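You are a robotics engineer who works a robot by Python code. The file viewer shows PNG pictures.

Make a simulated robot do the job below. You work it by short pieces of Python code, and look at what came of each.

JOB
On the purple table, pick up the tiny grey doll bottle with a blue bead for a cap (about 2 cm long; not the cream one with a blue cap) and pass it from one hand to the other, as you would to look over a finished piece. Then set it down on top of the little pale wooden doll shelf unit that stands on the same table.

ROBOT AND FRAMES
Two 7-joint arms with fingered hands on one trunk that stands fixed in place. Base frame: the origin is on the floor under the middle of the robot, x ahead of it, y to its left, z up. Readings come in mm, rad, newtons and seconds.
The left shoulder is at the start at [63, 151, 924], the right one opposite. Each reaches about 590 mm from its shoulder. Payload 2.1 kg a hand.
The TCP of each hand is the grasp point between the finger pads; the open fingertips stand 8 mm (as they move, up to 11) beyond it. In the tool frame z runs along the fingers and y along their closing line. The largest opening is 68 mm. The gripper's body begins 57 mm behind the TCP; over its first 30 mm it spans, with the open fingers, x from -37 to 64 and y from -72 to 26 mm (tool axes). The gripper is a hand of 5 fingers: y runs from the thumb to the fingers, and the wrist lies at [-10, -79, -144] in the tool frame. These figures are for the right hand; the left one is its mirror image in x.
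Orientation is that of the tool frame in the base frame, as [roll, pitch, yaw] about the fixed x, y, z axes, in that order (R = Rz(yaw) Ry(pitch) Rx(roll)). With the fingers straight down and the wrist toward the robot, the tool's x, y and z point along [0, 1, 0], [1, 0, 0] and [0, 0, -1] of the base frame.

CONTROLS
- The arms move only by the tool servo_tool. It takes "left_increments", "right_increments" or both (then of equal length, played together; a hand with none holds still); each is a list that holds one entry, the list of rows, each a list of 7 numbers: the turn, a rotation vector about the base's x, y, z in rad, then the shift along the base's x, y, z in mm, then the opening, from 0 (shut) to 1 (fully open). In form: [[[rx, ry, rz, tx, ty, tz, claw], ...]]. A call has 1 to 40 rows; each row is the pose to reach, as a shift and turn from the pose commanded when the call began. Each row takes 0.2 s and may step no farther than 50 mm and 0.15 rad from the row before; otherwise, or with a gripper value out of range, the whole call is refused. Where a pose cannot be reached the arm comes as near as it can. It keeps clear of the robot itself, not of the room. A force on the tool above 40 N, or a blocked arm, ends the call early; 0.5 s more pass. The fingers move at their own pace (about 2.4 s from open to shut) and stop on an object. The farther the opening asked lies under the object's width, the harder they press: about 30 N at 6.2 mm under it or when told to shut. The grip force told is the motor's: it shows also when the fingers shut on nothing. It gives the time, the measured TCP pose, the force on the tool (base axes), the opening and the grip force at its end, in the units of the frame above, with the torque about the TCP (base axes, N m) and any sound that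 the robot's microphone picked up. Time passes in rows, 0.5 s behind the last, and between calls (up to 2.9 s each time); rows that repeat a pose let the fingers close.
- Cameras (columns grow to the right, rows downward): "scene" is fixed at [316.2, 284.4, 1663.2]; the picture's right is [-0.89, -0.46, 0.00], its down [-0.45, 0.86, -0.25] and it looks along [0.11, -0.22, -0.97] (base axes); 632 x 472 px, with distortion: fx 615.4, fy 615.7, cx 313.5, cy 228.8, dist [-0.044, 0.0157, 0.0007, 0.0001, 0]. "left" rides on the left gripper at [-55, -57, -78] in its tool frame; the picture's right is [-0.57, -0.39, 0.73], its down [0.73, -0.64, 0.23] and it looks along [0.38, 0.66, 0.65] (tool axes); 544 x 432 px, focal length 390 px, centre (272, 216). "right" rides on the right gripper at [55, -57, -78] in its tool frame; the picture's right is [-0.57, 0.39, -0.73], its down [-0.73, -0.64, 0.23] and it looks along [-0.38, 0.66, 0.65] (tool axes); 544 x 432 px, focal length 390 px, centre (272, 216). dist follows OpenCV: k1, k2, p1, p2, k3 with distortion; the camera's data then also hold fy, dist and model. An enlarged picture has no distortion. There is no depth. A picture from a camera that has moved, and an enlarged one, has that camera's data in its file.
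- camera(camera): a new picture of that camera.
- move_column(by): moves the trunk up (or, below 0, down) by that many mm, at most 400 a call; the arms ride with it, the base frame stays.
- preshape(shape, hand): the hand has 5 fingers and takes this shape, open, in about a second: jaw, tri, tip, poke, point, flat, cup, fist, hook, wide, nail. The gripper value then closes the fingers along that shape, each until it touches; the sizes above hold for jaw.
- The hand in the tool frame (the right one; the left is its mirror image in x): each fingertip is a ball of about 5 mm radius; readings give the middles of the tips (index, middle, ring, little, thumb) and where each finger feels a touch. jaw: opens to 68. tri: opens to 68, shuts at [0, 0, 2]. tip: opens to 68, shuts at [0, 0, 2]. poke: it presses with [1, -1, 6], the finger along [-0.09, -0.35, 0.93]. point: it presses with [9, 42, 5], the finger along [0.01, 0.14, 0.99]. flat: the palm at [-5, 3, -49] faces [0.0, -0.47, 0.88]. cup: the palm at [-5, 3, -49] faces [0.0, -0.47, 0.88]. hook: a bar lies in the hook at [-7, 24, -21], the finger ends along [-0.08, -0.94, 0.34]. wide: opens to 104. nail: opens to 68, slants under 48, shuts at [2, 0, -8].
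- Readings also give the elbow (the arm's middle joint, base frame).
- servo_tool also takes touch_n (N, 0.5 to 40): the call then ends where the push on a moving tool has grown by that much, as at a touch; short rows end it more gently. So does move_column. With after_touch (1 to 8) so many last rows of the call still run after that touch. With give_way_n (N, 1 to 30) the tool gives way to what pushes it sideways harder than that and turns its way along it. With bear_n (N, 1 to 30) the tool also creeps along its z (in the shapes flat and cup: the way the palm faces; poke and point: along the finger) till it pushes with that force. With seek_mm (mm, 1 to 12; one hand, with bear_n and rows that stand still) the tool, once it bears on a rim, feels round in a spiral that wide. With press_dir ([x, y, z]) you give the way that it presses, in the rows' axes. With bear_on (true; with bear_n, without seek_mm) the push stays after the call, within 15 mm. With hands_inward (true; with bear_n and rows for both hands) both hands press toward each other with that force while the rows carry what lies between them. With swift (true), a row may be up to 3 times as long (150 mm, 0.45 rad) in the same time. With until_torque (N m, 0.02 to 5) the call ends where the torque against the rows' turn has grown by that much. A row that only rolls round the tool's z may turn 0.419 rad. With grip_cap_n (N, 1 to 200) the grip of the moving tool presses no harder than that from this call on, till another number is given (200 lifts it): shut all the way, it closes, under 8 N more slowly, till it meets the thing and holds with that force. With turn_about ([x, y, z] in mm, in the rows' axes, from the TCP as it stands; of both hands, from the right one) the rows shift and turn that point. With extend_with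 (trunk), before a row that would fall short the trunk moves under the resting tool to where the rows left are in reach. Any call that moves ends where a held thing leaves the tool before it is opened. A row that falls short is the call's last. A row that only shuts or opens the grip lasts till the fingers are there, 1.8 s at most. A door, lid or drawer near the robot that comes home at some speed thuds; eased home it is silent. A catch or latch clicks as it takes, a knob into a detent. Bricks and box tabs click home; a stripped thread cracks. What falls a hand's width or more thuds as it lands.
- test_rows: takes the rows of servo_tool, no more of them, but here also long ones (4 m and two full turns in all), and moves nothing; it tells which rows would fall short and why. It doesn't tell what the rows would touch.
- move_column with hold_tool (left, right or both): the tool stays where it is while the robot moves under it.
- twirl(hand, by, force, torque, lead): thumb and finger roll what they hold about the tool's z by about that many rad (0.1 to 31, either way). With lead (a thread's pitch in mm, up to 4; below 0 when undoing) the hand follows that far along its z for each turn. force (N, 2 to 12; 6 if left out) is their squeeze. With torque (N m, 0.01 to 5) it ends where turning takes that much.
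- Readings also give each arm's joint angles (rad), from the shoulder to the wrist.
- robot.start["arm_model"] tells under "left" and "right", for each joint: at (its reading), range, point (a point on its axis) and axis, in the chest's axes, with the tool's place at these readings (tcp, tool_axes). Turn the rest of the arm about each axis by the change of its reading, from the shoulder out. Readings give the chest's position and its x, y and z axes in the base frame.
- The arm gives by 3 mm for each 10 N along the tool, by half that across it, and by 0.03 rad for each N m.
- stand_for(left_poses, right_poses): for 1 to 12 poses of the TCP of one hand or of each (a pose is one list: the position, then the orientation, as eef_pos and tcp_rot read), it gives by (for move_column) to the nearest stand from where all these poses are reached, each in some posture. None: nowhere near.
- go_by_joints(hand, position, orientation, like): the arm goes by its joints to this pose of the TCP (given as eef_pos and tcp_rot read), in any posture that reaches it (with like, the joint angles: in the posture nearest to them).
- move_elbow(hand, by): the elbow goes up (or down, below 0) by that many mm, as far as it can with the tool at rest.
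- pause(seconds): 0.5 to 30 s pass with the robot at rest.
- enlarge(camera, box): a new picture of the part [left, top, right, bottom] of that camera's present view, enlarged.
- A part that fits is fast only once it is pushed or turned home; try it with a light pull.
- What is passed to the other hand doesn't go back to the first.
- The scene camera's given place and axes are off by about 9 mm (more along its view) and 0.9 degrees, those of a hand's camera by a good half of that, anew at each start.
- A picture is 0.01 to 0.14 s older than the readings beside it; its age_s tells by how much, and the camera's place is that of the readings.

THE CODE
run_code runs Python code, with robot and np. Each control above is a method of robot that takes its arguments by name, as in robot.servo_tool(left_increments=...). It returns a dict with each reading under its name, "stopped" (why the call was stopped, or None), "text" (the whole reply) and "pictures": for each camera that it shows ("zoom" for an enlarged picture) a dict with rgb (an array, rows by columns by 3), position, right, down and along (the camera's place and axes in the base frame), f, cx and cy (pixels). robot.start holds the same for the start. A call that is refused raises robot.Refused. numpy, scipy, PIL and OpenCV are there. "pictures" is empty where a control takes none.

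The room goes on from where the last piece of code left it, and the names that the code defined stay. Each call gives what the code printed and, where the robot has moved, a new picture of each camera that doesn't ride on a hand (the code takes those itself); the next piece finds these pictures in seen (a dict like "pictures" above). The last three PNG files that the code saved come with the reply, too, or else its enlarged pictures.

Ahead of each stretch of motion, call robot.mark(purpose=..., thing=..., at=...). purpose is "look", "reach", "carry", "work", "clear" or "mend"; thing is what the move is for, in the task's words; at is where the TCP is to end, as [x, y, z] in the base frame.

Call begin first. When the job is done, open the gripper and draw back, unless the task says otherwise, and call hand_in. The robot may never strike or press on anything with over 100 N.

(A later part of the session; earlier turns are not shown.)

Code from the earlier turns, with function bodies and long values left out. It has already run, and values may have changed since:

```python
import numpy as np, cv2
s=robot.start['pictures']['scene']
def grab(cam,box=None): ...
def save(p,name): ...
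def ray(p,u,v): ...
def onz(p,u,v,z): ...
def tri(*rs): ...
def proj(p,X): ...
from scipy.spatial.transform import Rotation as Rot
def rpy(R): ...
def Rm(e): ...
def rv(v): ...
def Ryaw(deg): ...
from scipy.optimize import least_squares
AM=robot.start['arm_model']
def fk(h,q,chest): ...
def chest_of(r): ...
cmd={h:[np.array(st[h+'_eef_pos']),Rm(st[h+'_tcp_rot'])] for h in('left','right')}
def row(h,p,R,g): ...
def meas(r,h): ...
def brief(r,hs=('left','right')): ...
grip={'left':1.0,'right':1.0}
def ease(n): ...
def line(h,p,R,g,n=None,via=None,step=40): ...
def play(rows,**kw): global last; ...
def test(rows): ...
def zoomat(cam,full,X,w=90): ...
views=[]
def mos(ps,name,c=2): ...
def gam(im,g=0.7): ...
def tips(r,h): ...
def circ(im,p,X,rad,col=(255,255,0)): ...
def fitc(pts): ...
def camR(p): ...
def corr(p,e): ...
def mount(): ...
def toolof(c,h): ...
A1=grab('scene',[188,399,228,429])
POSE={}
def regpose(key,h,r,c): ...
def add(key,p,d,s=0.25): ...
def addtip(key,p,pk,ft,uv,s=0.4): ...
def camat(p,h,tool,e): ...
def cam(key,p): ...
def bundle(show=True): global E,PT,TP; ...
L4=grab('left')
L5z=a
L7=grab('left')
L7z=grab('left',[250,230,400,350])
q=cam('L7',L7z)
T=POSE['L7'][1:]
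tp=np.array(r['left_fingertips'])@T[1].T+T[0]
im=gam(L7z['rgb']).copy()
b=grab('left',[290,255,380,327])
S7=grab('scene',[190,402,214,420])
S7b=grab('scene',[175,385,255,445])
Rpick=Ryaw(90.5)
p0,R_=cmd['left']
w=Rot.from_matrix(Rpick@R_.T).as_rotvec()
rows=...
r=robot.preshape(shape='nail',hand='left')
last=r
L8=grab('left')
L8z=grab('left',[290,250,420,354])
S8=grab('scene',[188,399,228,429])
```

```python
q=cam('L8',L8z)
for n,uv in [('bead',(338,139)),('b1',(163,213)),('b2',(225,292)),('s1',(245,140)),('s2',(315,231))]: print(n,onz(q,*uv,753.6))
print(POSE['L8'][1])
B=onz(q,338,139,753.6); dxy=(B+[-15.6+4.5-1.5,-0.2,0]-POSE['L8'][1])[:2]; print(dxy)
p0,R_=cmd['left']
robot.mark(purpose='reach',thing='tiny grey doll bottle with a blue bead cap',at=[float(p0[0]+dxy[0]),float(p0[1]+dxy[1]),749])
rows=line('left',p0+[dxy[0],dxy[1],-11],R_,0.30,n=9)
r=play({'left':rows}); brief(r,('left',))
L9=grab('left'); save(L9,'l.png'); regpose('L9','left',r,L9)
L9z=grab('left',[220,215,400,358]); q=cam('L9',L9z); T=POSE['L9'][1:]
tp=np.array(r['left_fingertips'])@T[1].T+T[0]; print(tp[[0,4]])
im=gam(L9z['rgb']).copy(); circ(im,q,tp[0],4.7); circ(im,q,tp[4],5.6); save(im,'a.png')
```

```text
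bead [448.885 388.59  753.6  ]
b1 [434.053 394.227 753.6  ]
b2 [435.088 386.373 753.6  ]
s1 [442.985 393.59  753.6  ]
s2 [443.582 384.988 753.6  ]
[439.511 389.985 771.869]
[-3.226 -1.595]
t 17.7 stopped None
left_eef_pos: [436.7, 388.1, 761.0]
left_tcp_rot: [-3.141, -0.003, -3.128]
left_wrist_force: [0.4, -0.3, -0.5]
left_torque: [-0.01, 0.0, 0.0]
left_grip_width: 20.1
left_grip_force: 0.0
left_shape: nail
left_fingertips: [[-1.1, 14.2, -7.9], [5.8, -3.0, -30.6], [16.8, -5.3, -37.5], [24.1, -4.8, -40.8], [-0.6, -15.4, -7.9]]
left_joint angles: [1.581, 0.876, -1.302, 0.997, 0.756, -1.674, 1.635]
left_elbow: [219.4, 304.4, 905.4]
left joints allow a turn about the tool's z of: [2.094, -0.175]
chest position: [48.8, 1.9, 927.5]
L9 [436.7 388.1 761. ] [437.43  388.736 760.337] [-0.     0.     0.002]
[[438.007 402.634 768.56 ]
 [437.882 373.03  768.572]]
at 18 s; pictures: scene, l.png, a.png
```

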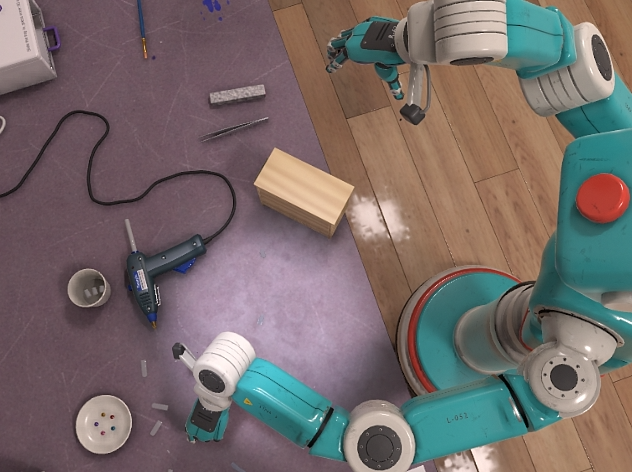

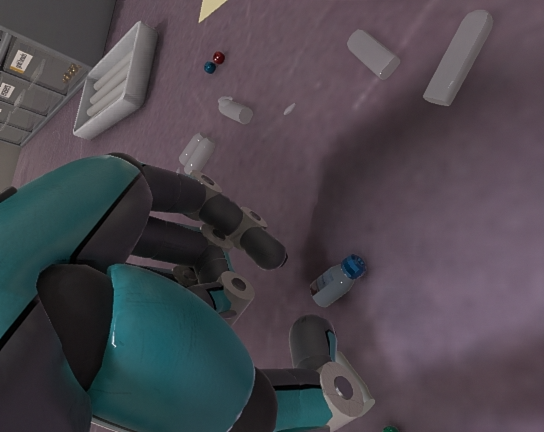

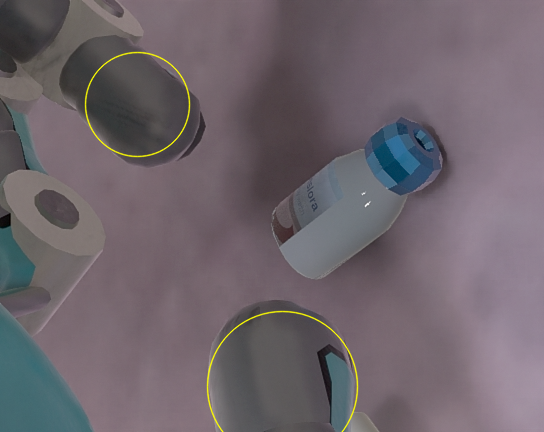

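```python
q=cam('L9',L9z)
for n,uv in [('bead',(404,156)),('b1',(272,218)),('b2',(322,278)),('s1',(335,157)),('s2',(386,229))]: print(n,onz(q,*uv,753.6))
q8=cam('L8',L8)
for uv in [(339,377),(355,364),(386,402),(361,411)]: print('white',onz(q8,*uv,753.4))
q5=cam('L4',L4)
for uv in [(333,392),(355,377),(389,425),(364,431)]: print('white4',onz(q5,*uv,753.4))
a=grab('left',[225,205,315,277]); b=grab('left',[270,305,410,416]); mos([gam(a['rgb']),gam(b['rgb'])],'a.png')
print(robot.test_rows(left_increments=[[[0,0,0,0,0,-14,0.3]]])['text'])
```

```text
bead [450.051 388.006 753.6  ]
b1 [435.217 393.64  753.6  ]
b2 [436.635 385.427 753.6  ]
s1 [444.368 393.107 753.6  ]
s2 [444.71  384.318 753.6  ]
white [424.004 375.15  753.4  ]
white [430.824 374.886 753.4  ]
white [433.18  362.609 753.4  ]
white [425.104 364.65  753.4  ]
white4 [424.189 375.615 753.4  ]
white4 [431.824 375.389 753.4  ]
white4 [433.299 361.663 753.4  ]
white4 [426.806 363.651 753.4  ]
every row is in reach
left fingertips at the last pose, as now bent (base frame): [[437.0, 403.0, 755.0], [431.0, 385.0, 778.0], [421.0, 383.0, 784.0], [413.0, 383.0, 788.0], [438.0, 374.0, 755.0]]
at 18 s; pictures: scene, a.png
```

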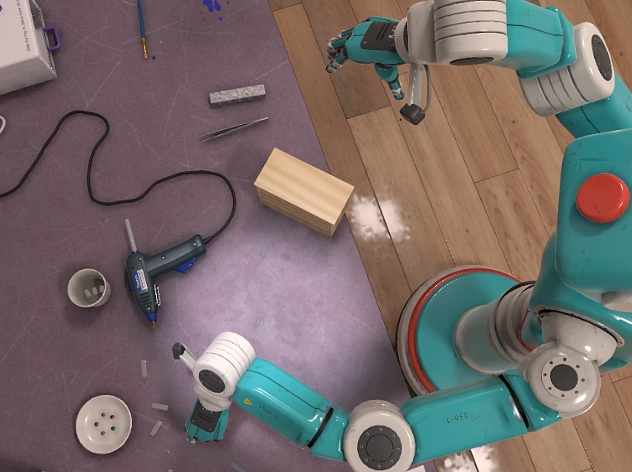

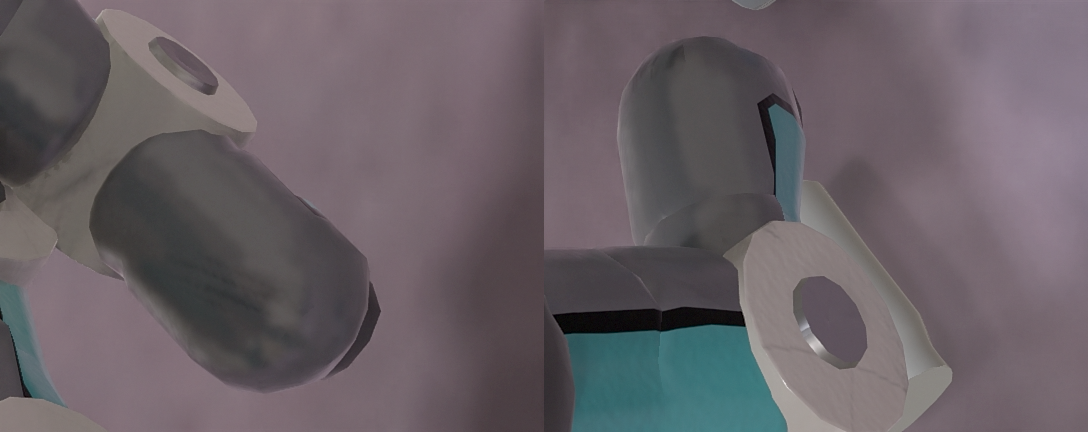

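```python
p0,R_=cmd['left']
r=play({'left':line('left',p0+[0.9,1.0,-10],R_,0.30,n=3)})
r=play({'left':[[0,0,0,0,0,0,0.30]]*4},bear_n=3); brief(r,('left',))
def look(key,h,box):
    full=grab(h); regpose(key,h,last,full); z=grab(h,box); q=cam(key,z); T=POSE[key][1:]
    tp=np.array(last[h+'_fingertips'])@T[1].T+T[0]; print('tips',tp[[0,4]])
    im=gam(z['rgb']).copy(); circ(im,q,tp[0],4.7); circ(im,q,tp[4],5.6)
    return full,z,q,im
L10,L10z,q,im=look('L10','left',[220,215,380,342]); mos([L10,im],'a.png')
```

```text
t 19.7 stopped None
left_eef_pos: [438.9, 390.6, 747.7]
left_tcp_rot: [-3.141, -0.003, -3.128]
left_wrist_force: [-0.5, 0.2, -0.8]
left_mean force: [-0.24, 0.23, -0.16]
left_torque: [0.02, 0.02, -0.04]
left_grip_width: 20.3
left_grip_force: 0.2
left_shape: nail
left_fingertips: [[-0.7, 15.2, -8.2], [5.8, -3.0, -30.6], [16.8, -5.3, -37.5], [24.1, -4.8, -40.8], [-1.2, -15.7, -7.7]]
left_joint angles: [1.552, 0.855, -1.302, 0.951, 0.75, -1.628, 1.639]
left_elbow: [221.1, 301.8, 896.8]
left joints allow a turn about the tool's z of: [2.094, -0.175]
chest position: [48.8, 1.9, 927.5]
L10 [438.9 390.6 747.7] [438.787 390.692 748.563] [0.001 0.    0.001]
tips [[439.369 405.863 756.313]
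 [440.269 374.972 755.845]]
at 20 s; pictures: scene, a.png
```

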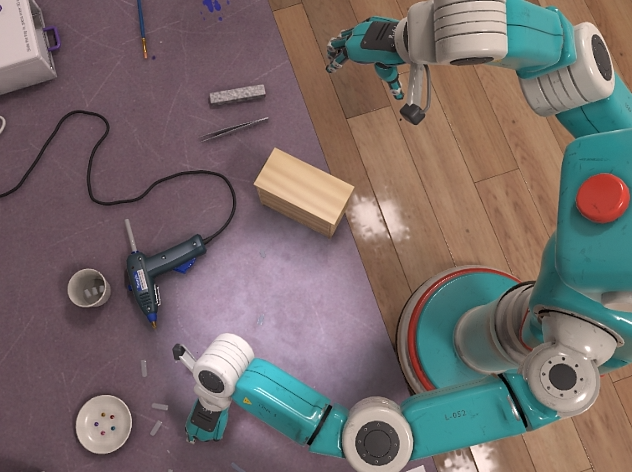

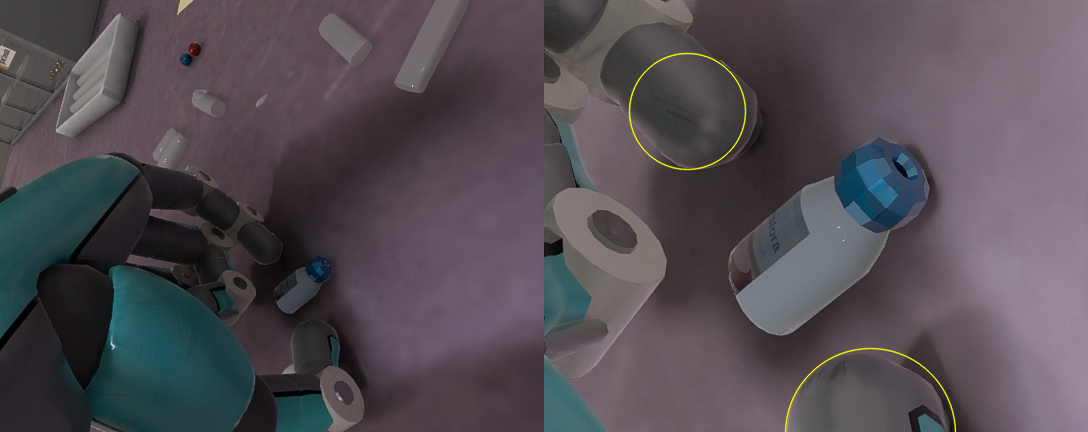

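```python
for n,uv in [('bead',(338,185)),('b1',(184,268)),('b2',(243,335)),('s1',(257,187)),('s2',(322,275))]: print(n,onz(q,*uv,753.6))
print('idx',onz(q,155,113,756.3))
print(tri(ray(q,338,185),ray(cam('L8',L8z),338,139),ray(cam('L9',L9z),404,156)))
print(cmd['left'][0])
```

```text
bead [449.577 388.96  753.6  ]
b1 [433.96  394.367 753.6  ]
b2 [436.141 386.233 753.6  ]
s1 [443.556 394.232 753.6  ]
s2 [444.667 384.845 753.6  ]
idx [440.28  404.735 756.3  ]
(array([449.811, 388.135, 754.24 ]), [0.37320997583076704, 0.5977293921767771, 0.5921249211687503])
[438.9 390.6 747.7]
at 20 s; pictures: none, as the robot has not moved
```

```python
d=[0,0,0,-1.6,-0.3,0]
r=play({'left':[d+[0.30]]*3+[d+[0.0]]*2},bear_n=3,grip_cap_n=5); brief(r,('left',))
L11,L11z,q,im=look('L11','left',[230,225,360,328]); mos([L11,im],'a.png')
```

```text
t 22.2 stopped None
left_eef_pos: [436.6, 389.2, 746.9]
left_tcp_rot: [-3.141, -0.003, -3.128]
left_wrist_force: [-0.4, -0.5, 3.1]
left_mean force: [-0.14, 0.37, 2.94]
left_torque: [-0.04, 0.0, -0.02]
left_grip_width: 3.7
left_grip_force: 5.0
left_shape: nail
left_fingertips: [[-4.8, 3.2, -8.3], [6.1, -2.5, -34.5], [15.3, -4.9, -40.1], [24.1, -4.2, -44.3], [-2.1, -9.6, -9.3]]
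left_touch: [[-3.0, 0.5, -6.7], -, -, -, [-0.6, -6.7, -7.0]]
left_joint angles: [1.543, 0.864, -1.299, 0.97, 0.75, -1.63, 1.648]
left_elbow: [219.8, 302.0, 895.7]
left joints allow a turn about the tool's z of: [2.094, -0.175]
chest position: [48.5, 1.0, 928.1]
L11 [436.6 389.2 746.9] [436.497 389.306 747.094] [0.001 0.002 0.003]
tips [[441.326 392.519 755.285]
 [438.785 379.688 756.301]]
at 22 s; pictures: scene, a.png
```

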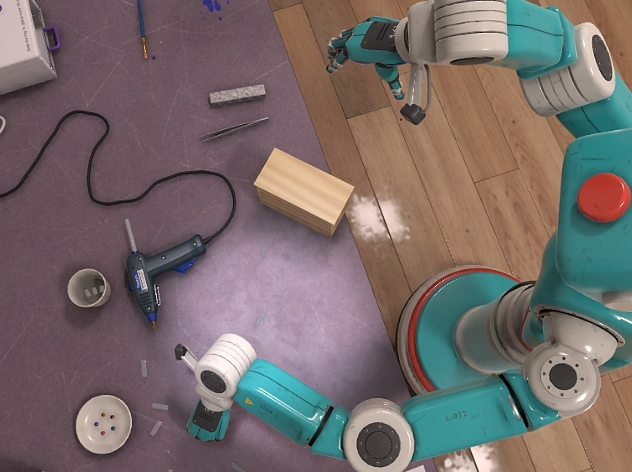

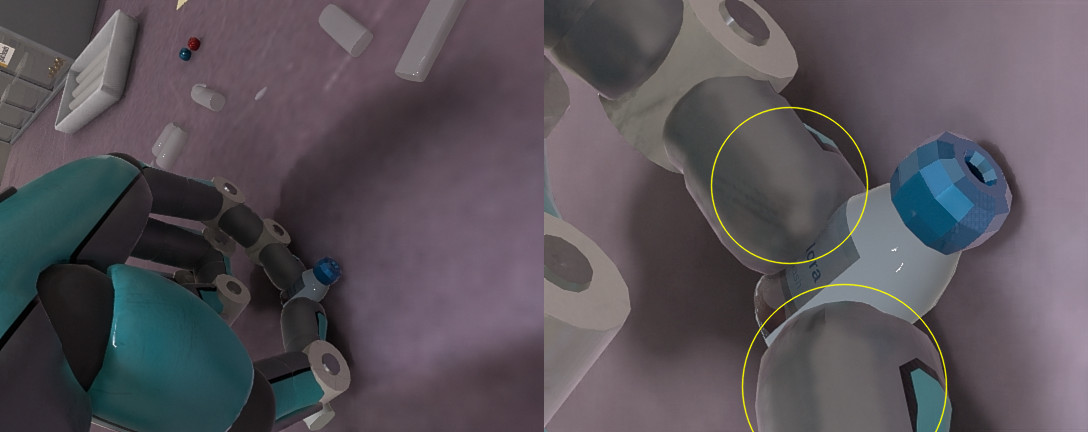

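```python
robot.mark(purpose='carry',thing='tiny grey doll bottle with a blue bead cap',at=[436.6,389.2,771])
r=play({'left':[[0,0,0,0,0,z,0.0] for z in (8,16,24)]}); brief(r,('left',))
L12,L12z,q,im=look('L12','left',[230,225,360,328]); mos([L12,im],'a.png')
```

```text
t 23.2 stopped None
left_eef_pos: [436.4, 390.3, 770.7]
left_tcp_rot: [-3.141, -0.003, -3.128]
left_wrist_force: [0.4, -1.2, 0.3]
left_torque: [0.0, -0.02, -0.02]
left_grip_width: 2.7
left_grip_force: 4.9
left_shape: nail
left_fingertips: [[-4.8, 3.2, -8.3], [5.9, -1.4, -37.9], [16.5, -3.7, -41.9], [24.4, -3.9, -46.0], [-1.2, -10.3, -8.6]]
left_touch: [[-2.1, 0.1, -5.2], -, -, -, [-1.6, -7.2, -4.9]]
left_joint angles: [1.599, 0.876, -1.285, 0.991, 0.747, -1.693, 1.611]
left_elbow: [221.9, 305.4, 905.2]
left joints allow a turn about the tool's z of: [2.094, -0.349]
chest position: [47.0, 0.9, 928.6]
L12 [436.4 390.3 770.7] [435.986 390.545 770.93 ] [0.001 0.001 0.002]
tips [[440.975 393.692 779.099]
 [437.543 380.148 779.424]]
at 23 s; pictures: scene, a.png
```

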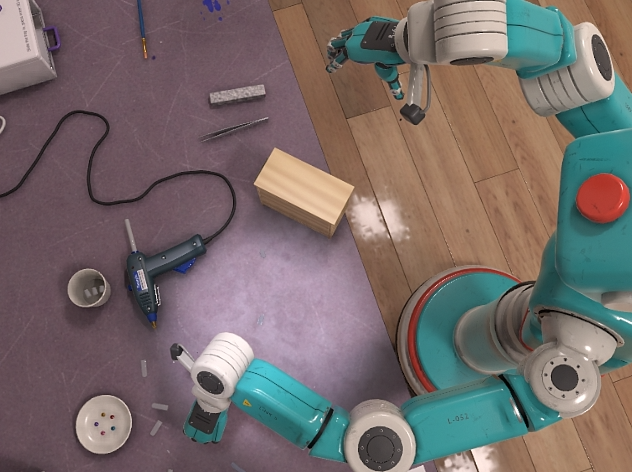

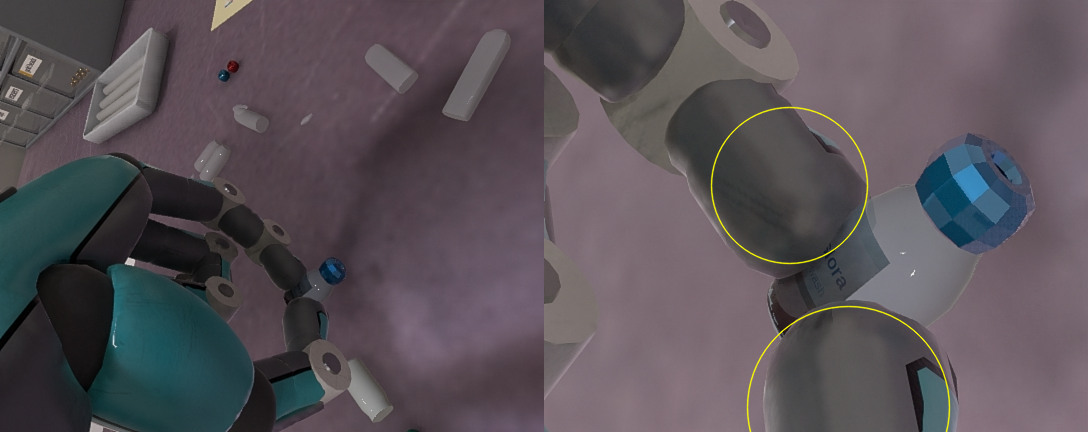

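```python
def bead(p,roi=None):
    im=p['rgb'].astype(float); im=cv2.GaussianBlur(im,(0,0),1.0)
    m=((im[...,2]>1.45*im[...,0])&(im[...,2]>1.17*im[...,1])&(im[...,2]>25)).astype(np.uint8)
    m=cv2.morphologyEx(m,cv2.MORPH_OPEN,np.ones((3,3),np.uint8)); m=cv2.morphologyEx(m,cv2.MORPH_CLOSE,np.ones((9,9),np.uint8))
    cs,_=cv2.findContours(m,cv2.RETR_EXTERNAL,cv2.CHAIN_APPROX_NONE); c=cv2.convexHull(max(cs,key=cv2.contourArea)); M=cv2.moments(c)
    return np.array([M['m10']/M['m00'],M['m01']/M['m00'],np.sqrt(M['m00']/np.pi)])
print(bead(L11z),bead(L12z))
r=robot.pause(seconds=1.0); last=r; brief(r,('left',))
L13,L13z,q,im=look('L13','left',[230,225,360,328]); print(bead(L13z))
mos([im,gam(grab('left',[270,250,360,322])['rgb'],0.55)],'a.png')
```

```text
[404.442 192.677  56.456] [429.534 194.375  53.599]
t 24.2 stopped None
left_eef_pos: [436.5, 390.3, 770.6]
left_tcp_rot: [-3.141, -0.003, -3.128]
left_wrist_force: [-0.5, -0.3, 0.1]
left_mean force: [0.2, -0.27, 0.02]
left_torque: [-0.02, -0.01, -0.02]
left_grip_width: 2.7
left_grip_force: 4.8
left_shape: nail
left_fingertips: [[-4.8, 3.2, -8.3], [5.9, -1.4, -37.9], [16.5, -3.7, -41.9], [24.4, -3.9, -46.0], [-1.2, -10.3, -8.6]]
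left_touch: [[-2.3, -0.3, -5.1], -, -, -, [-2.6, -7.3, -5.2]]
left_joint angles: [1.599, 0.876, -1.285, 0.991, 0.747, -1.693, 1.611]
left_elbow: [221.9, 305.4, 905.2]
chest position: [47.0, 0.9, 928.6]
L13 [436.5 390.3 770.6] [436.126 390.488 770.733] [0.001 0.001 0.003]
tips [[441.095 393.661 778.951]
 [437.66  380.118 779.274]]
[429.525 194.439  53.595]
at 24 s; pictures: scene, a.png
```

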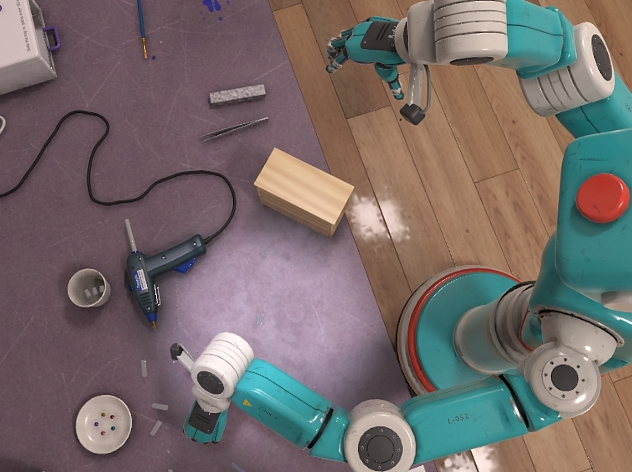

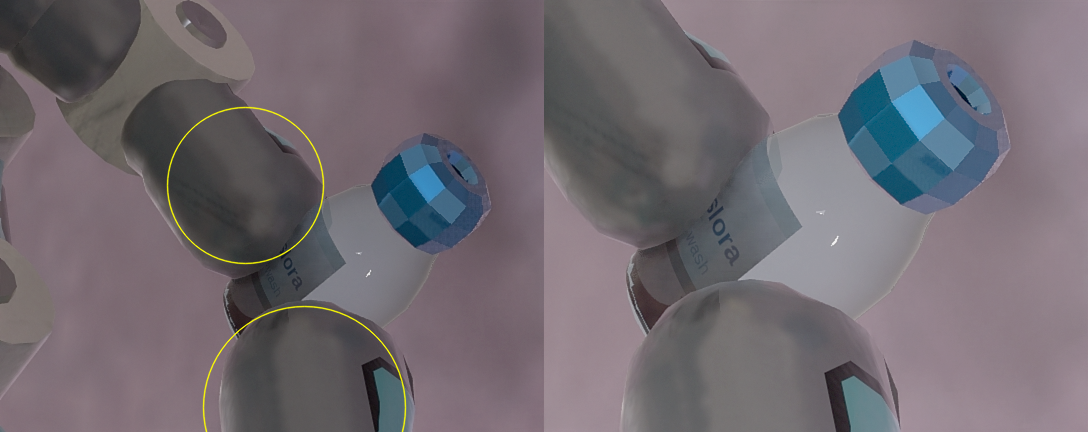

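```python
I3=(np.zeros(3),np.eye(3))
qt=camat(L13z,'left',I3,E['left'])
print('before lift',onz(qt,404.4,192.7,-6.8))
for z in(-6,-5,-4,-3): print(onz(qt,430.5,194,z))
def ik(h,p,R,q0,chest,w=0.02):
    lo,hi=np.array(AM[h]['range']).T
    def f(q):
        a,B,_=fk(h,q,chest); return np.r_[(a+[5.4,1,-1]-p)/100,Rot.from_matrix(B@R.T).as_rotvec(),w*(q-q0)]
    s=least_squares(f,np.clip(q0,lo+0.11,hi-0.11),bounds=(lo+0.1,hi-0.1),max_nfev=30); return s.x,np.linalg.norm(s.fun[:6])
def caps(h,p,R,q=None,chest=None):
    m=np.array([1,1,1.]) if h=='right' else np.array([-1,1,1.])
    L=[((-10,-40,-90),(-10,3,-55),27),((-10,-50,-106),(-10,-79,-144),37),((57,-60,-82),(57,-60,-82),16),((10,-55,-108),(55,-57,-85),8),((5,-22,-50),(0,-30,-15),10),((8,25,-45),(3,22,-16),7),((-30,8,-30),(-12,8,-28),14)]
    out=[(p+R@(m*a),p+R@(m*b),r) for a,b,r in L]
    if q is not None:
        pts=fk(h,q,chest)[2]; out+=[(pts[5],pts[4],45),(pts[4],pts[3],45),(pts[3],pts[1],48)]
    return out
def sd(A,B):
    t=np.linspace(0,1,12)[:,None]; best=1e9
    for a,b,r in A:
        P=a+(b-a)*t
        for c,d,s in B:
            v=d-c; u=np.clip((P-c)@v/max(v@v,1e-9),0,1); best=min(best,np.linalg.norm(P-c-u[:,None]*v,axis=1).min()-r-s)
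    return best
aL=np.array([-1,-0.17,0.05]); aL/=np.linalg.norm(aL); beadL=onz(qt,430.5,194,-4.4)
def frameL(aL):
    n=np.array([0,0,-1.]); n=n-aL*(n@aL); n/=np.linalg.norm(n); zR=-aL; yR=-n; return np.array([np.cross(yR,zR),yR,zR]).T
Rrel=frameL(aL)
ch=chest_of(last); qL0=np.array(last['left_joint angles']); qR0=np.array(last['right_joint angles']); sc=corr(A1,E['scene'])['position']
for uv in [(270,0),(400,375)]: print('edge',onz(corr(s,E['scene']),*uv,750))
res=[]
P=np.array([420,90,935.])
for yawR in (0,20,40):
  for lean in (20,40,60):
    for azl in (60,90,120):
      RR=rv(np.radians(lean)*np.array([np.sin(np.radians(azl)),-np.cos(np.radians(azl)),0]))@Ryaw(yawR)
      RL=RR@Rrel.T; pL=P-RL@beadL
      ql,el=ik('left',pL,RL,qL0,ch); qr,er=ik('right',P,RR,qR0,ch)
      CL=caps('left',pL,RL,ql,ch); CR=caps('right',P,RR,qr,ch)
      vis=sd(CL+CR,[(P,sc,0)]); cl=sd(CL[:4]+CL[7:],CR[:4]+CR[7:])
      ang=lambda A,B: np.degrees(Rot.from_matrix(A@B.T).magnitude())
      print(yawR,lean,azl,'err %.3f %.3f vis %.0f clear %.0f turnL %.0f turnR %.0f'%(el,er,vis,cl,ang(RL,cmd['left'][1]),ang(RR,cmd['right'][1])),ql.round(1),qr.round(1),'lowL %.0f'%min(min(a[2],b[2])-r for a,b,r in CL))
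```

```text
before lift [-12.783  -4.53   -6.8  ]
[-13.689  -5.317  -6.   ]
[-13.189  -4.665  -5.   ]
[-12.689  -4.013  -4.   ]
[-12.189  -3.361  -3.   ]
edge [ 677.212 -253.136  750.   ]
edge [216.278 213.328 750.   ]
0 20 60 err 0.001 0.001 vis 11 clear 22 turnL 103 turnR 20 [ 1.1  0.4 -1.1  2.1 -0.9 -1.9  2.6] [ 2.   0.1 -1.3  1.5 -2.1  1.5 -1.7] lowL 759
0 20 90 err 0.001 0.001 vis 14 clear 22 turnL 93 turnR 20 [ 1.1  0.3 -1.   2.1 -0.9 -1.9  2.3] [ 2.   0.1 -1.2  1.4 -2.   1.5 -1.8] lowL 747
0 20 120 err 0.001 0.001 vis 12 clear 22 turnL 83 turnR 20 [ 1.   0.1 -0.8  2.1 -1.  -1.9  2.1] [ 2.  -0.  -1.2  1.1 -1.8  1.6 -1.9] lowL 734
0 40 60 err 0.001 0.002 vis 15 clear 22 turnL 115 turnR 40 [ 1.3  0.6 -1.5  2.  -1.  -1.9  2.8] [ 1.9  0.3 -1.3  1.8 -2.4  1.4 -1.3] lowL 790
0 40 90 err 0.001 0.001 vis 17 clear 22 turnL 97 turnR 40 [ 1.2  0.5 -1.2  2.1 -0.9 -1.9  2.3] [ 1.8  0.2 -1.1  1.6 -2.1  1.3 -1.6] lowL 779
0 40 120 err 0.302 0.001 vis 16 clear 22 turnL 77 turnR 40 [ 2.3  0.6 -2.   2.3  0.5 -1.9  2.9] [ 1.9  0.1 -1.1  1.1 -1.7  1.4 -1.9] lowL 877
0 60 60 err 0.001 0.020 vis 17 clear 22 turnL 128 turnR 60 [ 1.5  0.6 -1.8  1.9 -1.1 -1.9  2.8] [ 2.1  0.4 -1.7  2.  -2.8  1.1 -0.7] lowL 764
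0 60 90 err 0.001 0.002 vis 15 clear 22 turnL 103 turnR 60 [ 1.5  0.7 -1.6  2.2 -0.8 -1.9  2.2] [ 1.5  0.3 -0.9  1.8 -2.2  1.2 -1.5] lowL 816
0 60 120 err 0.145 0.001 vis 13 clear 22 turnL 74 turnR 60 [ 2.5  0.3 -2.2  2.2  0.8 -1.9  2.9] [ 1.8  0.2 -1.   1.2 -1.5  1.3 -1.9] lowL 877
20 20 60 err 0.001 0.001 vis 10 clear 22 turnL 109 turnR 28 [ 1.   0.1 -0.9  1.7 -1.4 -1.9  2.6] [ 1.9  0.2 -1.2  1.6 -2.1  1.3 -2. ] lowL 737
20 20 90 err 0.001 0.001 vis 13 clear 22 turnL 100 turnR 28 [ 1.   0.1 -0.9  1.8 -1.3 -1.9  2.4] [ 1.9  0.2 -1.2  1.4 -1.9  1.3 -2.1] lowL 735
20 20 120 err 0.001 0.001 vis 14 clear 22 turnL 90 turnR 28 [ 1.  -0.1 -0.8  1.8 -1.4 -1.9  2.1] [ 2.   0.1 -1.2  1.2 -1.8  1.4 -2.2] lowL 734
20 40 60 err 0.001 0.002 vis 11 clear 22 turnL 122 turnR 45 [ 1.1  0.3 -1.2  1.6 -1.4 -1.9  2.7] [ 1.7  0.3 -1.1  1.9 -2.5  1.2 -1.8] lowL 753
20 40 90 err 0.001 0.001 vis 16 clear 22 turnL 106 turnR 45 [ 1.1  0.3 -1.1  1.8 -1.3 -1.9  2.3] [ 1.7  0.3 -1.1  1.7 -2.   1.1 -1.9] lowL 750
20 40 120 err 0.593 0.001 vis 17 clear 22 turnL 86 turnR 45 [ 2.4  0.4 -2.2  2.1  0.7 -1.9  2.9] [ 1.8  0.2 -1.   1.2 -1.6  1.3 -2.2] lowL 851
20 60 60 err 0.001 0.087 vis 12 clear 22 turnL 137 turnR 63 [ 1.2  0.4 -1.4  1.5 -1.5 -1.9  2.9] [ 1.2  0.2 -0.8  2.  -2.8  1.  -2. ] lowL 747
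20 60 90 err 0.001 0.001 vis 17 clear 22 turnL 114 turnR 63 [ 1.3  0.5 -1.5  1.9 -1.3 -1.9  2.2] [ 1.4  0.3 -0.8  1.8 -2.2  0.9 -1.9] lowL 778
20 60 120 err 0.397 0.001 vis 14 clear 22 turnL 87 turnR 63 [ 2.6  0.  -2.4  2.   1.  -1.9  2.9] [ 1.6  0.2 -0.9  1.3 -1.5  1.2 -2.2] lowL 844
40 20 60 err 0.002 0.001 vis 7 clear 22 turnL 116 turnR 45 [ 1.  -0.2 -0.6  1.3 -1.8 -1.9  2.8] [ 1.9  0.2 -1.2  1.6 -2.   1.2 -2.4] lowL 747
40 20 90 err 0.002 0.001 vis 11 clear 22 turnL 109 turnR 45 [ 1.  -0.2 -0.7  1.4 -1.7 -1.9  2.5] [ 1.9  0.2 -1.1  1.4 -1.8  1.2 -2.5] lowL 743
40 20 120 err 0.883 0.001 vis 13 clear -46 turnL 99 turnR 45 [ 2.5 -0.3 -2.5  1.2  1.6 -1.9  2.9] [ 1.9  0.1 -1.1  1.2 -1.7  1.3 -2.6] lowL 848
40 40 60 err 0.015 0.001 vis 4 clear 22 turnL 131 turnR 56 [ 1.  -0.1 -0.8  1.2 -1.8 -1.9  2.9] [ 1.6  0.4 -1.1  1.8 -2.3  0.9 -2.2] lowL 742
40 40 90 err 0.002 0.001 vis 11 clear 22 turnL 117 turnR 56 [ 1.   0.1 -1.   1.4 -1.7 -1.9  2.4] [ 1.6  0.3 -1.   1.6 -1.9  0.9 -2.4] lowL 740
40 40 120 err 0.763 0.001 vis 16 clear -16 turnL 99 turnR 56 [ 2.6 -0.2 -2.5  1.6  1.4 -1.9  2.9] [ 1.7  0.2 -0.9  1.2 -1.6  1.2 -2.6] lowL 820
40 60 60 err 0.125 0.002 vis 6 clear 22 turnL 147 turnR 71 [ 1.1  0.2 -1.1  1.2 -1.8 -1.9  2.9] [ 1.2  0.3 -0.8  2.  -2.7  0.7 -2.3] lowL 741
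40 60 90 err 0.001 0.001 vis 14 clear 22 turnL 127 turnR 71 [ 1.1  0.3 -1.3  1.5 -1.6 -1.9  2.4] [ 1.3  0.3 -0.8  1.7 -2.   0.7 -2.4] lowL 749
40 60 120 err 0.642 0.001 vis 17 clear 22 turnL 101 turnR 71 [ 2.6 -0.1 -2.5  1.9  1.2 -1.9  2.9] [ 1.5  0.2 -0.7  1.3 -1.5  1.1 -2.6] lowL 803
at 24 s; pictures: none, as the robot has not moved
```

```python
import time; t0=time.time(); res=[]
P=np.array([425,110,935.])
ang=lambda A,B: np.degrees(Rot.from_matrix(A@B.T).magnitude())
def RRof(azim,elev,roll):
    a=np.array([np.cos(np.radians(azim))*np.cos(np.radians(elev)),np.sin(np.radians(azim))*np.cos(np.radians(elev)),np.sin(np.radians(elev))])
    n=np.array([0,0,1.])-a*a[2]; n/=np.linalg.norm(n); n=rv(a*np.radians(roll))@n
    return np.array([np.cross(-n,-a),-n,-a]).T
for azim in (-90,-110,-130):
  for elev in (15,30,45,60):
    for roll in (20,45,70,95):
      RR=RRof(azim,elev,roll); RL=RR@Rrel.T; pL=P-RL@beadL
      ql,el=ik('left',pL,RL,qL0,ch); qr,er=ik('right',P,RR,qR0,ch)
      if max(el,er)>0.005: continue
      CL=caps('left',pL,RL,ql,ch); CR=caps('right',P,RR,qr,ch)
      vis=sd(CL+CR,[(P,sc,0)])
      print(azim,elev,roll,'vis %.0f turnL %.0f turnR %.0f'%(vis,ang(RL,cmd['left'][1]),ang(RR,cmd['right'][1])),ql.round(1),qr.round(1),'low %.0f %.0f'%tuple(min(min(a[2],b[2])-r for a,b,r in C) for C in (CL,CR)))
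print(time.time()-t0)
```

```text
-90 15 20 vis 1 turnL 83 turnR 99 [ 1.8  0.9 -1.   2.1  1.  -1.5  1.4] [ 1.8  0.1 -1.   1.3 -1.6  1.4 -0.7] low 877 877
-90 15 45 vis 6 turnL 88 turnR 86 [ 1.6  1.  -1.2  2.3  0.4 -1.4  1.7] [ 1.6  0.2 -0.9  1.5 -2.   1.3 -0.8] low 870 864
-90 15 70 vis 8 turnL 98 turnR 77 [ 1.5  0.9 -1.4  2.4 -0.4 -1.5  1.9] [ 1.4  0.2 -0.8  1.7 -2.3  1.2 -1.2] low 845 817
-90 15 95 vis 11 turnL 112 turnR 75 [ 1.5  0.8 -1.7  2.2 -1.  -1.7  2.2] [ 1.3  0.2 -0.9  1.8 -2.4  0.8 -1.5] low 800 798
-90 30 20 vis -1 turnL 84 turnR 90 [ 1.7  1.  -1.   2.1  1.  -1.3  1.5] [ 2.  -0.  -1.1  1.  -1.6  1.6 -0.7] low 876 877
-90 30 45 vis 9 turnL 86 turnR 74 [ 1.5  1.  -1.1  2.4  0.4 -1.4  1.9] [ 1.8  0.1 -1.   1.4 -1.9  1.5 -0.9] low 859 877
-90 30 70 vis 15 turnL 94 turnR 63 [ 1.5  0.9 -1.4  2.4 -0.4 -1.6  2.2] [ 1.7  0.2 -1.   1.6 -2.1  1.3 -1.2] low 837 873
-90 30 95 vis 16 turnL 106 turnR 60 [ 1.5  0.7 -1.6  2.1 -0.9 -1.9  2.3] [ 1.5  0.2 -0.9  1.7 -2.3  1.  -1.5] low 805 838
-90 45 20 vis -5 turnL 87 turnR 82 [ 1.5  1.1 -0.9  2.1  1.1 -1.1  1.7] [ 2.1 -0.3 -1.2  0.6 -1.7  1.8 -0.9] low 860 877
-90 45 45 vis 7 turnL 86 turnR 63 [ 1.4  1.1 -1.   2.4  0.3 -1.3  2.2] [ 2.  -0.  -1.2  1.1 -1.8  1.6 -1. ] low 848 877
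-90 45 70 vis 16 turnL 91 turnR 49 [ 1.4  0.9 -1.3  2.4 -0.3 -1.7  2.4] [ 1.8  0.1 -1.1  1.4 -2.   1.4 -1.3] low 829 877
-90 45 95 vis 17 turnL 100 turnR 45 [ 1.3  0.6 -1.3  2.1 -0.9 -1.9  2.3] [ 1.7  0.2 -1.   1.6 -2.1  1.2 -1.6] low 791 877
-90 60 45 vis -1 turnL 88 turnR 54 [ 1.2  1.  -0.9  2.4  0.3 -1.2  2.3] [ 2.1 -0.2 -1.3  0.8 -1.8  1.7 -1.2] low 824 877
-90 60 70 vis 5 turnL 90 turnR 36 [ 1.4  0.8 -1.2  2.4 -0.3 -1.7  2.6] [ 2.  -0.  -1.2  1.2 -2.   1.6 -1.4] low 819 877
-90 60 95 vis 16 turnL 96 turnR 31 [ 1.1  0.4 -1.1  2.1 -0.9 -1.9  2.4] [ 1.9  0.1 -1.2  1.4 -2.   1.3 -1.8] low 762 877
-110 15 20 vis 3 turnL 102 turnR 112 [ 1.7  1.  -0.9  1.9  1.3 -1.2  0.9] [ 1.7  0.  -0.9  1.5 -2.   1.6 -0.2] low 877 873
-110 15 45 vis 9 turnL 105 turnR 96 [ 1.6  1.2 -1.1  2.2  0.6 -0.8  1.5] [ 1.6  0.1 -0.9  1.7 -2.3  1.5 -0.4] low 869 858
-110 15 70 vis 10 turnL 112 turnR 84 [ 1.2  1.1 -1.   2.3 -0.4 -0.9  2. ] [ 1.5  0.1 -1.   1.8 -2.6  1.4 -0.6] low 830 833
-110 30 20 vis -4 turnL 102 turnR 105 [ 1.5  1.  -0.8  1.9  1.4 -1.1  1. ] [ 1.9 -0.  -1.1  1.2 -1.8  1.7 -0.3] low 864 877
-110 30 45 vis 7 turnL 102 turnR 86 [ 1.5  1.2 -1.1  2.2  0.6 -0.8  1.7] [ 1.8 -0.  -1.   1.5 -2.2  1.7 -0.5] low 863 877
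-110 30 70 vis 16 turnL 106 turnR 71 [ 1.1  1.1 -0.9  2.3 -0.3 -1.   2.1] [ 1.7  0.1 -1.1  1.7 -2.4  1.5 -0.8] low 809 876
-110 30 95 vis 17 turnL 114 turnR 62 [ 1.4  0.9 -1.5  2.2 -0.9 -1.5  2.6] [ 1.7  0.2 -1.1  1.8 -2.6  1.3 -1. ] low 805 863
-110 45 20 vis -8 turnL 103 turnR 98 [ 1.4  1.  -0.7  1.8  1.5 -1.   1. ] [ 2.1 -0.3 -1.2  0.7 -1.7  1.8 -0.5] low 845 877
-110 45 45 vis 4 turnL 100 turnR 78 [ 1.2  1.1 -0.7  2.2  0.7 -0.8  1.7] [ 2.  -0.1 -1.2  1.1 -2.   1.7 -0.7] low 834 877
-110 45 70 vis 12 turnL 101 turnR 60 [ 1.   1.  -0.8  2.4 -0.2 -1.   2.3] [ 1.9 -0.  -1.1  1.4 -2.2  1.7 -0.9] low 800 877
-110 45 95 vis 17 turnL 107 turnR 47 [ 1.4  0.9 -1.5  2.2 -0.8 -1.6  2.6] [ 1.8  0.1 -1.2  1.7 -2.4  1.4 -1.2] low 814 877
-110 60 70 vis -3 turnL 98 turnR 50 [ 1.1  1.  -0.9  2.4 -0.1 -1.1  2.5] [ 2.1 -0.2 -1.3  1.1 -2.   1.7 -1.1] low 801 877
-110 60 95 vis 15 turnL 101 turnR 34 [ 1.3  0.8 -1.4  2.3 -0.6 -1.7  2.7] [ 2.   0.  -1.3  1.4 -2.2  1.5 -1.3] low 811 877
-130 15 20 vis 0 turnL 121 turnR 126 [ 1.5  0.9 -0.7  1.7  1.5 -1.3  0.4] [ 1.9  0.1 -1.2  1.5 -2.   1.5  0.3] low 859 877
-130 15 45 vis 8 turnL 122 turnR 108 [ 1.5  1.2 -1.   2.   1.4 -0.5  0.6] [ 1.7 -0.  -1.   1.7 -2.5  1.7 -0. ] low 859 869
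-130 15 70 vis 12 turnL 127 turnR 93 [ 0.8  1.  -0.5  2.1  0.2 -0.2  1.5] [ 1.7  0.  -1.2  1.8 -2.8  1.7 -0.3] low 792 865
-130 15 95 vis 13 turnL 133 turnR 82 [ 0.5  0.4 -0.1  2.   0.2  0.   1. ] [ 2.   0.1 -1.7  1.9 -2.8  1.5 -0.1] low 695 877
-130 30 20 vis -8 turnL 120 turnR 121 [ 1.4  0.8 -0.6  1.6  1.6 -1.3  0.4] [ 1.9 -0.1 -1.1  1.2 -2.   1.8  0.1] low 842 877
-130 30 45 vis 5 turnL 118 turnR 101 [ 1.2  1.1 -0.7  1.9  1.5 -0.6  0.7] [ 1.8 -0.2 -1.   1.4 -2.4  1.9 -0.2] low 837 877
-130 30 70 vis 15 turnL 120 turnR 83 [ 0.8  1.  -0.5  2.1  0.2 -0.3  1.6] [ 1.8 -0.1 -1.2  1.6 -2.5  1.8 -0.4] low 785 877
-130 30 95 vis 17 turnL 124 turnR 69 [ 0.5  0.3 -0.1  2.1  0.  -0.2  1.2] [ 1.7  0.  -1.2  1.8 -2.8  1.7 -0.7] low 682 877
-130 45 45 vis 1 turnL 115 turnR 94 [ 1.1  1.  -0.5  1.9  1.5 -0.7  0.8] [ 2.  -0.3 -1.2  1.  -2.   1.9 -0.4] low 816 877
-130 45 70 vis 1 turnL 114 turnR 74 [ 0.8  1.  -0.4  2.2  0.3 -0.5  1.8] [ 2.  -0.2 -1.2  1.3 -2.3  1.8 -0.6] low 778 877
-130 45 95 vis 17 turnL 116 turnR 57 [ 1.1  1.  -1.1  2.2 -0.8 -1.   2.9] [ 1.9 -0.  -1.2  1.6 -2.5  1.8 -0.9] low 805 877
-130 60 70 vis -1 turnL 109 turnR 67 [ 0.7  0.9 -0.4  2.2  0.4 -0.6  2. ] [ 2.2 -0.3 -1.5  0.9 -1.9  1.8 -0.8] low 772 877
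-130 60 95 vis 14 turnL 108 turnR 46 [ 1.2  1.  -1.1  2.3 -0.5 -1.2  2.9] [ 2.  -0.1 -1.3  1.3 -2.2  1.8 -1.1] low 808 877
4.800587177276611
at 24 s; pictures: none, as the robot has not moved
```

```python
P=np.array([455,115,925.]); RR=RRof(-90,30,50); RL=RR@Rrel.T; pL=P-RL@beadL
pR=P-RR[:,2]*50
rowsL=line('left',pL,RL,0.0,n=20,via=[440,320,900]); rowsR=line('right',pR,RR,0.3,n=20)
test({'left':rowsL,'right':rowsR})
ql,qr=qL0.copy(),qR0.copy()
for a,b in zip(rowsL,rowsR):
    tl=(cmd['left'][0]+a[3:6],rv(a[:3])@cmd['left'][1]); tr=(cmd['right'][0]+b[3:6],rv(b[:3])@cmd['right'][1])
    ql,el=ik('left',*tl,ql,ch); qr,er=ik('right',*tr,qr,ch); CL=caps('left',*tl,ql,ch); CR=caps('right',*tr,qr,ch)
    print(tl[0].round(),ql.round(1),qr.round(1),'clear %.0f'%sd(CL,CR),'low %.0f %.0f'%tuple(min(min(a[2],b[2])-r for a,b,r in C[:-1]) for C in (CL,CR)))
print(sd(CL+CR,[(P,sc,0)]),RL,RR,CL[2],CR[2],sep='\n')
print(ik('right',P,RR,qr,ch))
```

```text
every row is in reach
left fingertips at the last pose, as now bent (base frame): [[456.0, 127.0, 924.0], [429.0, 143.0, 932.0], [424.0, 151.0, 926.0], [420.0, 159.0, 923.0], [447.0, 122.0, 916.0]]
right fingertips at the last pose, as now bent (base frame): [[485.0, 61.0, 929.0], [479.0, 58.0, 921.0], [472.0, 51.0, 915.0], [464.0, 37.0, 915.0], [423.0, 84.0, 970.0]]
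[437. 385. 778.] [ 1.6  0.9 -1.3  1.1  0.8 -1.7  1.6] [ 2.5 -0.  -1.2  0.6 -1.8  1.8 -2.5] clear 204 low 783 1031
[437. 380. 787.] [ 1.6  1.  -1.3  1.2  0.8 -1.7  1.7] [ 2.5  0.  -1.2  0.7 -1.8  1.8 -2.4] clear 204 low 792 1029
[438. 373. 797.] [ 1.6  1.  -1.3  1.3  0.8 -1.7  1.7] [ 2.4  0.  -1.2  0.7 -1.8  1.8 -2.4] clear 204 low 801 1025
[438. 365. 808.] [ 1.6  1.  -1.2  1.4  0.8 -1.7  1.7] [ 2.4  0.  -1.2  0.7 -1.8  1.8 -2.3] clear 205 low 811 1021
[439. 356. 819.] [ 1.6  1.1 -1.2  1.5  0.8 -1.7  1.7] [ 2.4  0.  -1.2  0.8 -1.8  1.8 -2.2] clear 205 low 822 1017
[439. 345. 830.] [ 1.6  1.1 -1.2  1.6  0.8 -1.7  1.7] [ 2.4  0.1 -1.2  0.8 -1.7  1.8 -2.1] clear 205 low 832 1012
[440. 333. 841.] [ 1.6  1.1 -1.2  1.7  0.7 -1.6  1.7] [ 2.3  0.1 -1.2  0.8 -1.7  1.8 -2.1] clear 205 low 842 1006
[442. 319. 852.] [ 1.6  1.2 -1.2  1.8  0.7 -1.6  1.8] [ 2.3  0.1 -1.1  0.9 -1.7  1.8 -2. ] clear 201 low 852 999
[443. 305. 862.] [ 1.6  1.2 -1.2  1.9  0.7 -1.6  1.8] [ 2.2  0.1 -1.1  0.9 -1.7  1.7 -1.9] clear 188 low 861 992
[444. 289. 872.] [ 1.6  1.2 -1.2  1.9  0.7 -1.6  1.8] [ 2.2  0.1 -1.1  1.  -1.7  1.7 -1.8] clear 176 low 869 985
[446. 272. 881.] [ 1.6  1.2 -1.2  2.   0.7 -1.5  1.8] [ 2.2  0.1 -1.1  1.  -1.7  1.7 -1.7] clear 153 low 876 977
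[447. 254. 888.] [ 1.6  1.2 -1.1  2.1  0.6 -1.5  1.9] [ 2.1  0.1 -1.1  1.  -1.7  1.6 -1.6] clear 129 low 875 969
[449. 236. 895.] [ 1.6  1.2 -1.1  2.1  0.6 -1.4  1.9] [ 2.1  0.2 -1.1  1.1 -1.7  1.6 -1.5] clear 108 low 874 961
[451. 218. 901.] [ 1.6  1.2 -1.2  2.2  0.5 -1.4  1.9] [ 2.   0.2 -1.1  1.1 -1.7  1.6 -1.5] clear 89 low 872 953
[453. 199. 905.] [ 1.6  1.1 -1.2  2.2  0.5 -1.4  1.9] [ 2.   0.2 -1.1  1.2 -1.7  1.5 -1.4] clear 73 low 870 945
[454. 182. 909.] [ 1.6  1.1 -1.2  2.2  0.4 -1.3  2. ] [ 2.   0.2 -1.1  1.2 -1.8  1.5 -1.3] clear 61 low 867 938
[456. 165. 912.] [ 1.6  1.1 -1.2  2.2  0.3 -1.3  2. ] [ 1.9  0.2 -1.1  1.2 -1.8  1.5 -1.3] clear 52 low 864 931
[458. 150. 914.] [ 1.5  1.  -1.2  2.2  0.3 -1.3  2. ] [ 1.9  0.2 -1.1  1.2 -1.8  1.4 -1.2] clear 47 low 862 925
[459. 137. 916.] [ 1.5  1.  -1.2  2.2  0.2 -1.3  2. ] [ 1.9  0.2 -1.1  1.3 -1.8  1.4 -1.2] clear 45 low 859 919
[460. 126. 917.] [ 1.5  1.  -1.2  2.2  0.2 -1.3  2. ] [ 1.9  0.2 -1.1  1.3 -1.8  1.4 -1.1] clear 45 low 856 915
16.288551772949013
[[-0.071  0.64   0.765]
 [ 0.773  0.52  -0.364]
 [-0.631  0.566 -0.531]]
[[ 0.643  0.766 -0.   ]
 [ 0.383 -0.321  0.866]
 [ 0.663 -0.557 -0.5  ]]
(array([363.073,  80.15 , 962.522]), array([363.073,  80.15 , 962.522]), 16)
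(array([ 445.676,   41.801, 1062.215]), array([ 445.676,   41.801, 1062.215]), 16)
(array([ 1.837,  0.067, -1.132,  1.195, -1.878,  1.292, -1.077]), np.float64(6.544179978575985e-05))
at 24 s; pictures: scene
```

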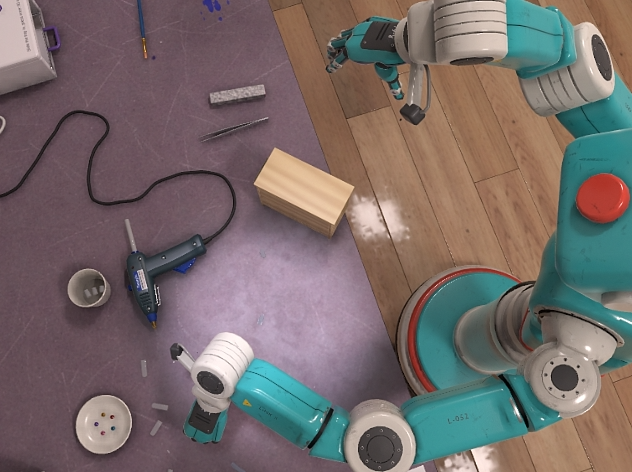

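```python
robot.mark(purpose='carry',thing='tiny grey doll bottle, from the left hand to the right',at=[float(x) for x in pL])
r=robot.preshape(shape='tri',hand='right'); last=r; brief(r,('right',))
R1=grab('right'); regpose('R1','right',r,R1); R1z=grab('right',[270,170,360,242]); R1s=grab('right',[0,110,210,290]); rR1=r
r=play({'left':rowsL,'right':rowsR}); brief(r); rH1=r
L14,L14z,q,im=look('L14','left',[230,225,360,328]); print(bead(L14z))
R2=grab('right'); regpose('R2','right',r,R2)
S14=zoomat('scene',corr(s,E['scene']),P+[0,-20,10],100)
mos([L14,im,R2,gam(S14['rgb'])],'a.png')
```

```text
t 25.1 stopped None
right_eef_pos: [410.7, -21.2, 1075.4]
right_tcp_rot: [-3.14, 0.002, 1.571]
right_wrist_force: [1.5, 0.6, 0.4]
right_torque: [0.02, 0.01, -0.04]
right_grip_width: 64.3
right_grip_force: 0.1
right_shape: tri
right_fingertips: [[5.8, 37.9, 2.4], [-5.9, 38.6, 3.2], [-17.1, -4.2, -32.7], [-24.2, -5.9, -37.3], [-0.7, -39.2, 0.8]]
right_joint angles: [2.501, 0.003, -1.227, 0.651, -1.796, 1.848, -2.51]
right_elbow: [217.0, -129.9, 1077.1]
chest position: [47.0, 0.9, 928.6]
R1 [ 410.7  -21.2 1075.4] [ 412.027  -19.467 1076.919] [ 0.    -0.002 -0.   ]
t 30.4 stopped None
left_eef_pos: [458.5, 126.0, 917.0]
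left_tcp_rot: [2.325, 0.683, 1.66]
left_wrist_force: [-0.2, -0.6, 0.0]
left_torque: [-0.01, 0.02, -0.07]
left_grip_width: 2.8
left_grip_force: 5.2
left_shape: nail
left_fingertips: [[-4.8, 3.2, -8.3], [5.9, -1.4, -37.9], [16.5, -3.7, -41.9], [24.4, -3.9, -46.0], [-2.8, -9.9, -8.0]]
left_touch: [[-2.3, 0.0, -4.9], -, -, -, [-1.9, -7.0, -5.1]]
left_joint angles: [1.541, 0.993, -1.216, 2.229, 0.157, -1.262, 2.012]
left_elbow: [202.3, 322.7, 901.8]
right_eef_pos: [453.0, 69.8, 949.2]
right_tcp_rot: [-2.304, -0.728, 0.538]
right_wrist_force: [0.0, 0.0, 0.6]
right_torque: [0.03, 0.01, 0.02]
right_grip_width: 19.7
right_grip_force: 0.0
right_shape: tri
right_fingertips: [[6.4, 14.3, 2.4], [-5.1, 14.7, 3.5], [-16.0, -4.8, -36.2], [-23.8, -4.9, -40.9], [0.9, -14.7, 2.4]]
right_joint angles: [1.874, 0.229, -1.086, 1.309, -1.791, 1.363, -1.115]
right_elbow: [276.0, -179.1, 959.8]
left joints allow a turn about the tool's z of: [6.109, -1.571]
right joints allow a turn about the tool's z of: [0.698, -1.222]
chest position: [48.3, 0.5, 927.0]
L14 [458.5 126.  917. ] [458.81  126.803 917.105] [-0.001 -0.002  0.001]
tips [[454.705 127.386 926.304]
 [446.385 122.03  917.484]]
[430.165 179.101  52.362]
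R2 [453.   69.8 949.2] [451.894  71.686 949.228] [-0.001 -0.001 -0.001]
at 30 s; pictures: scene, a.png
```

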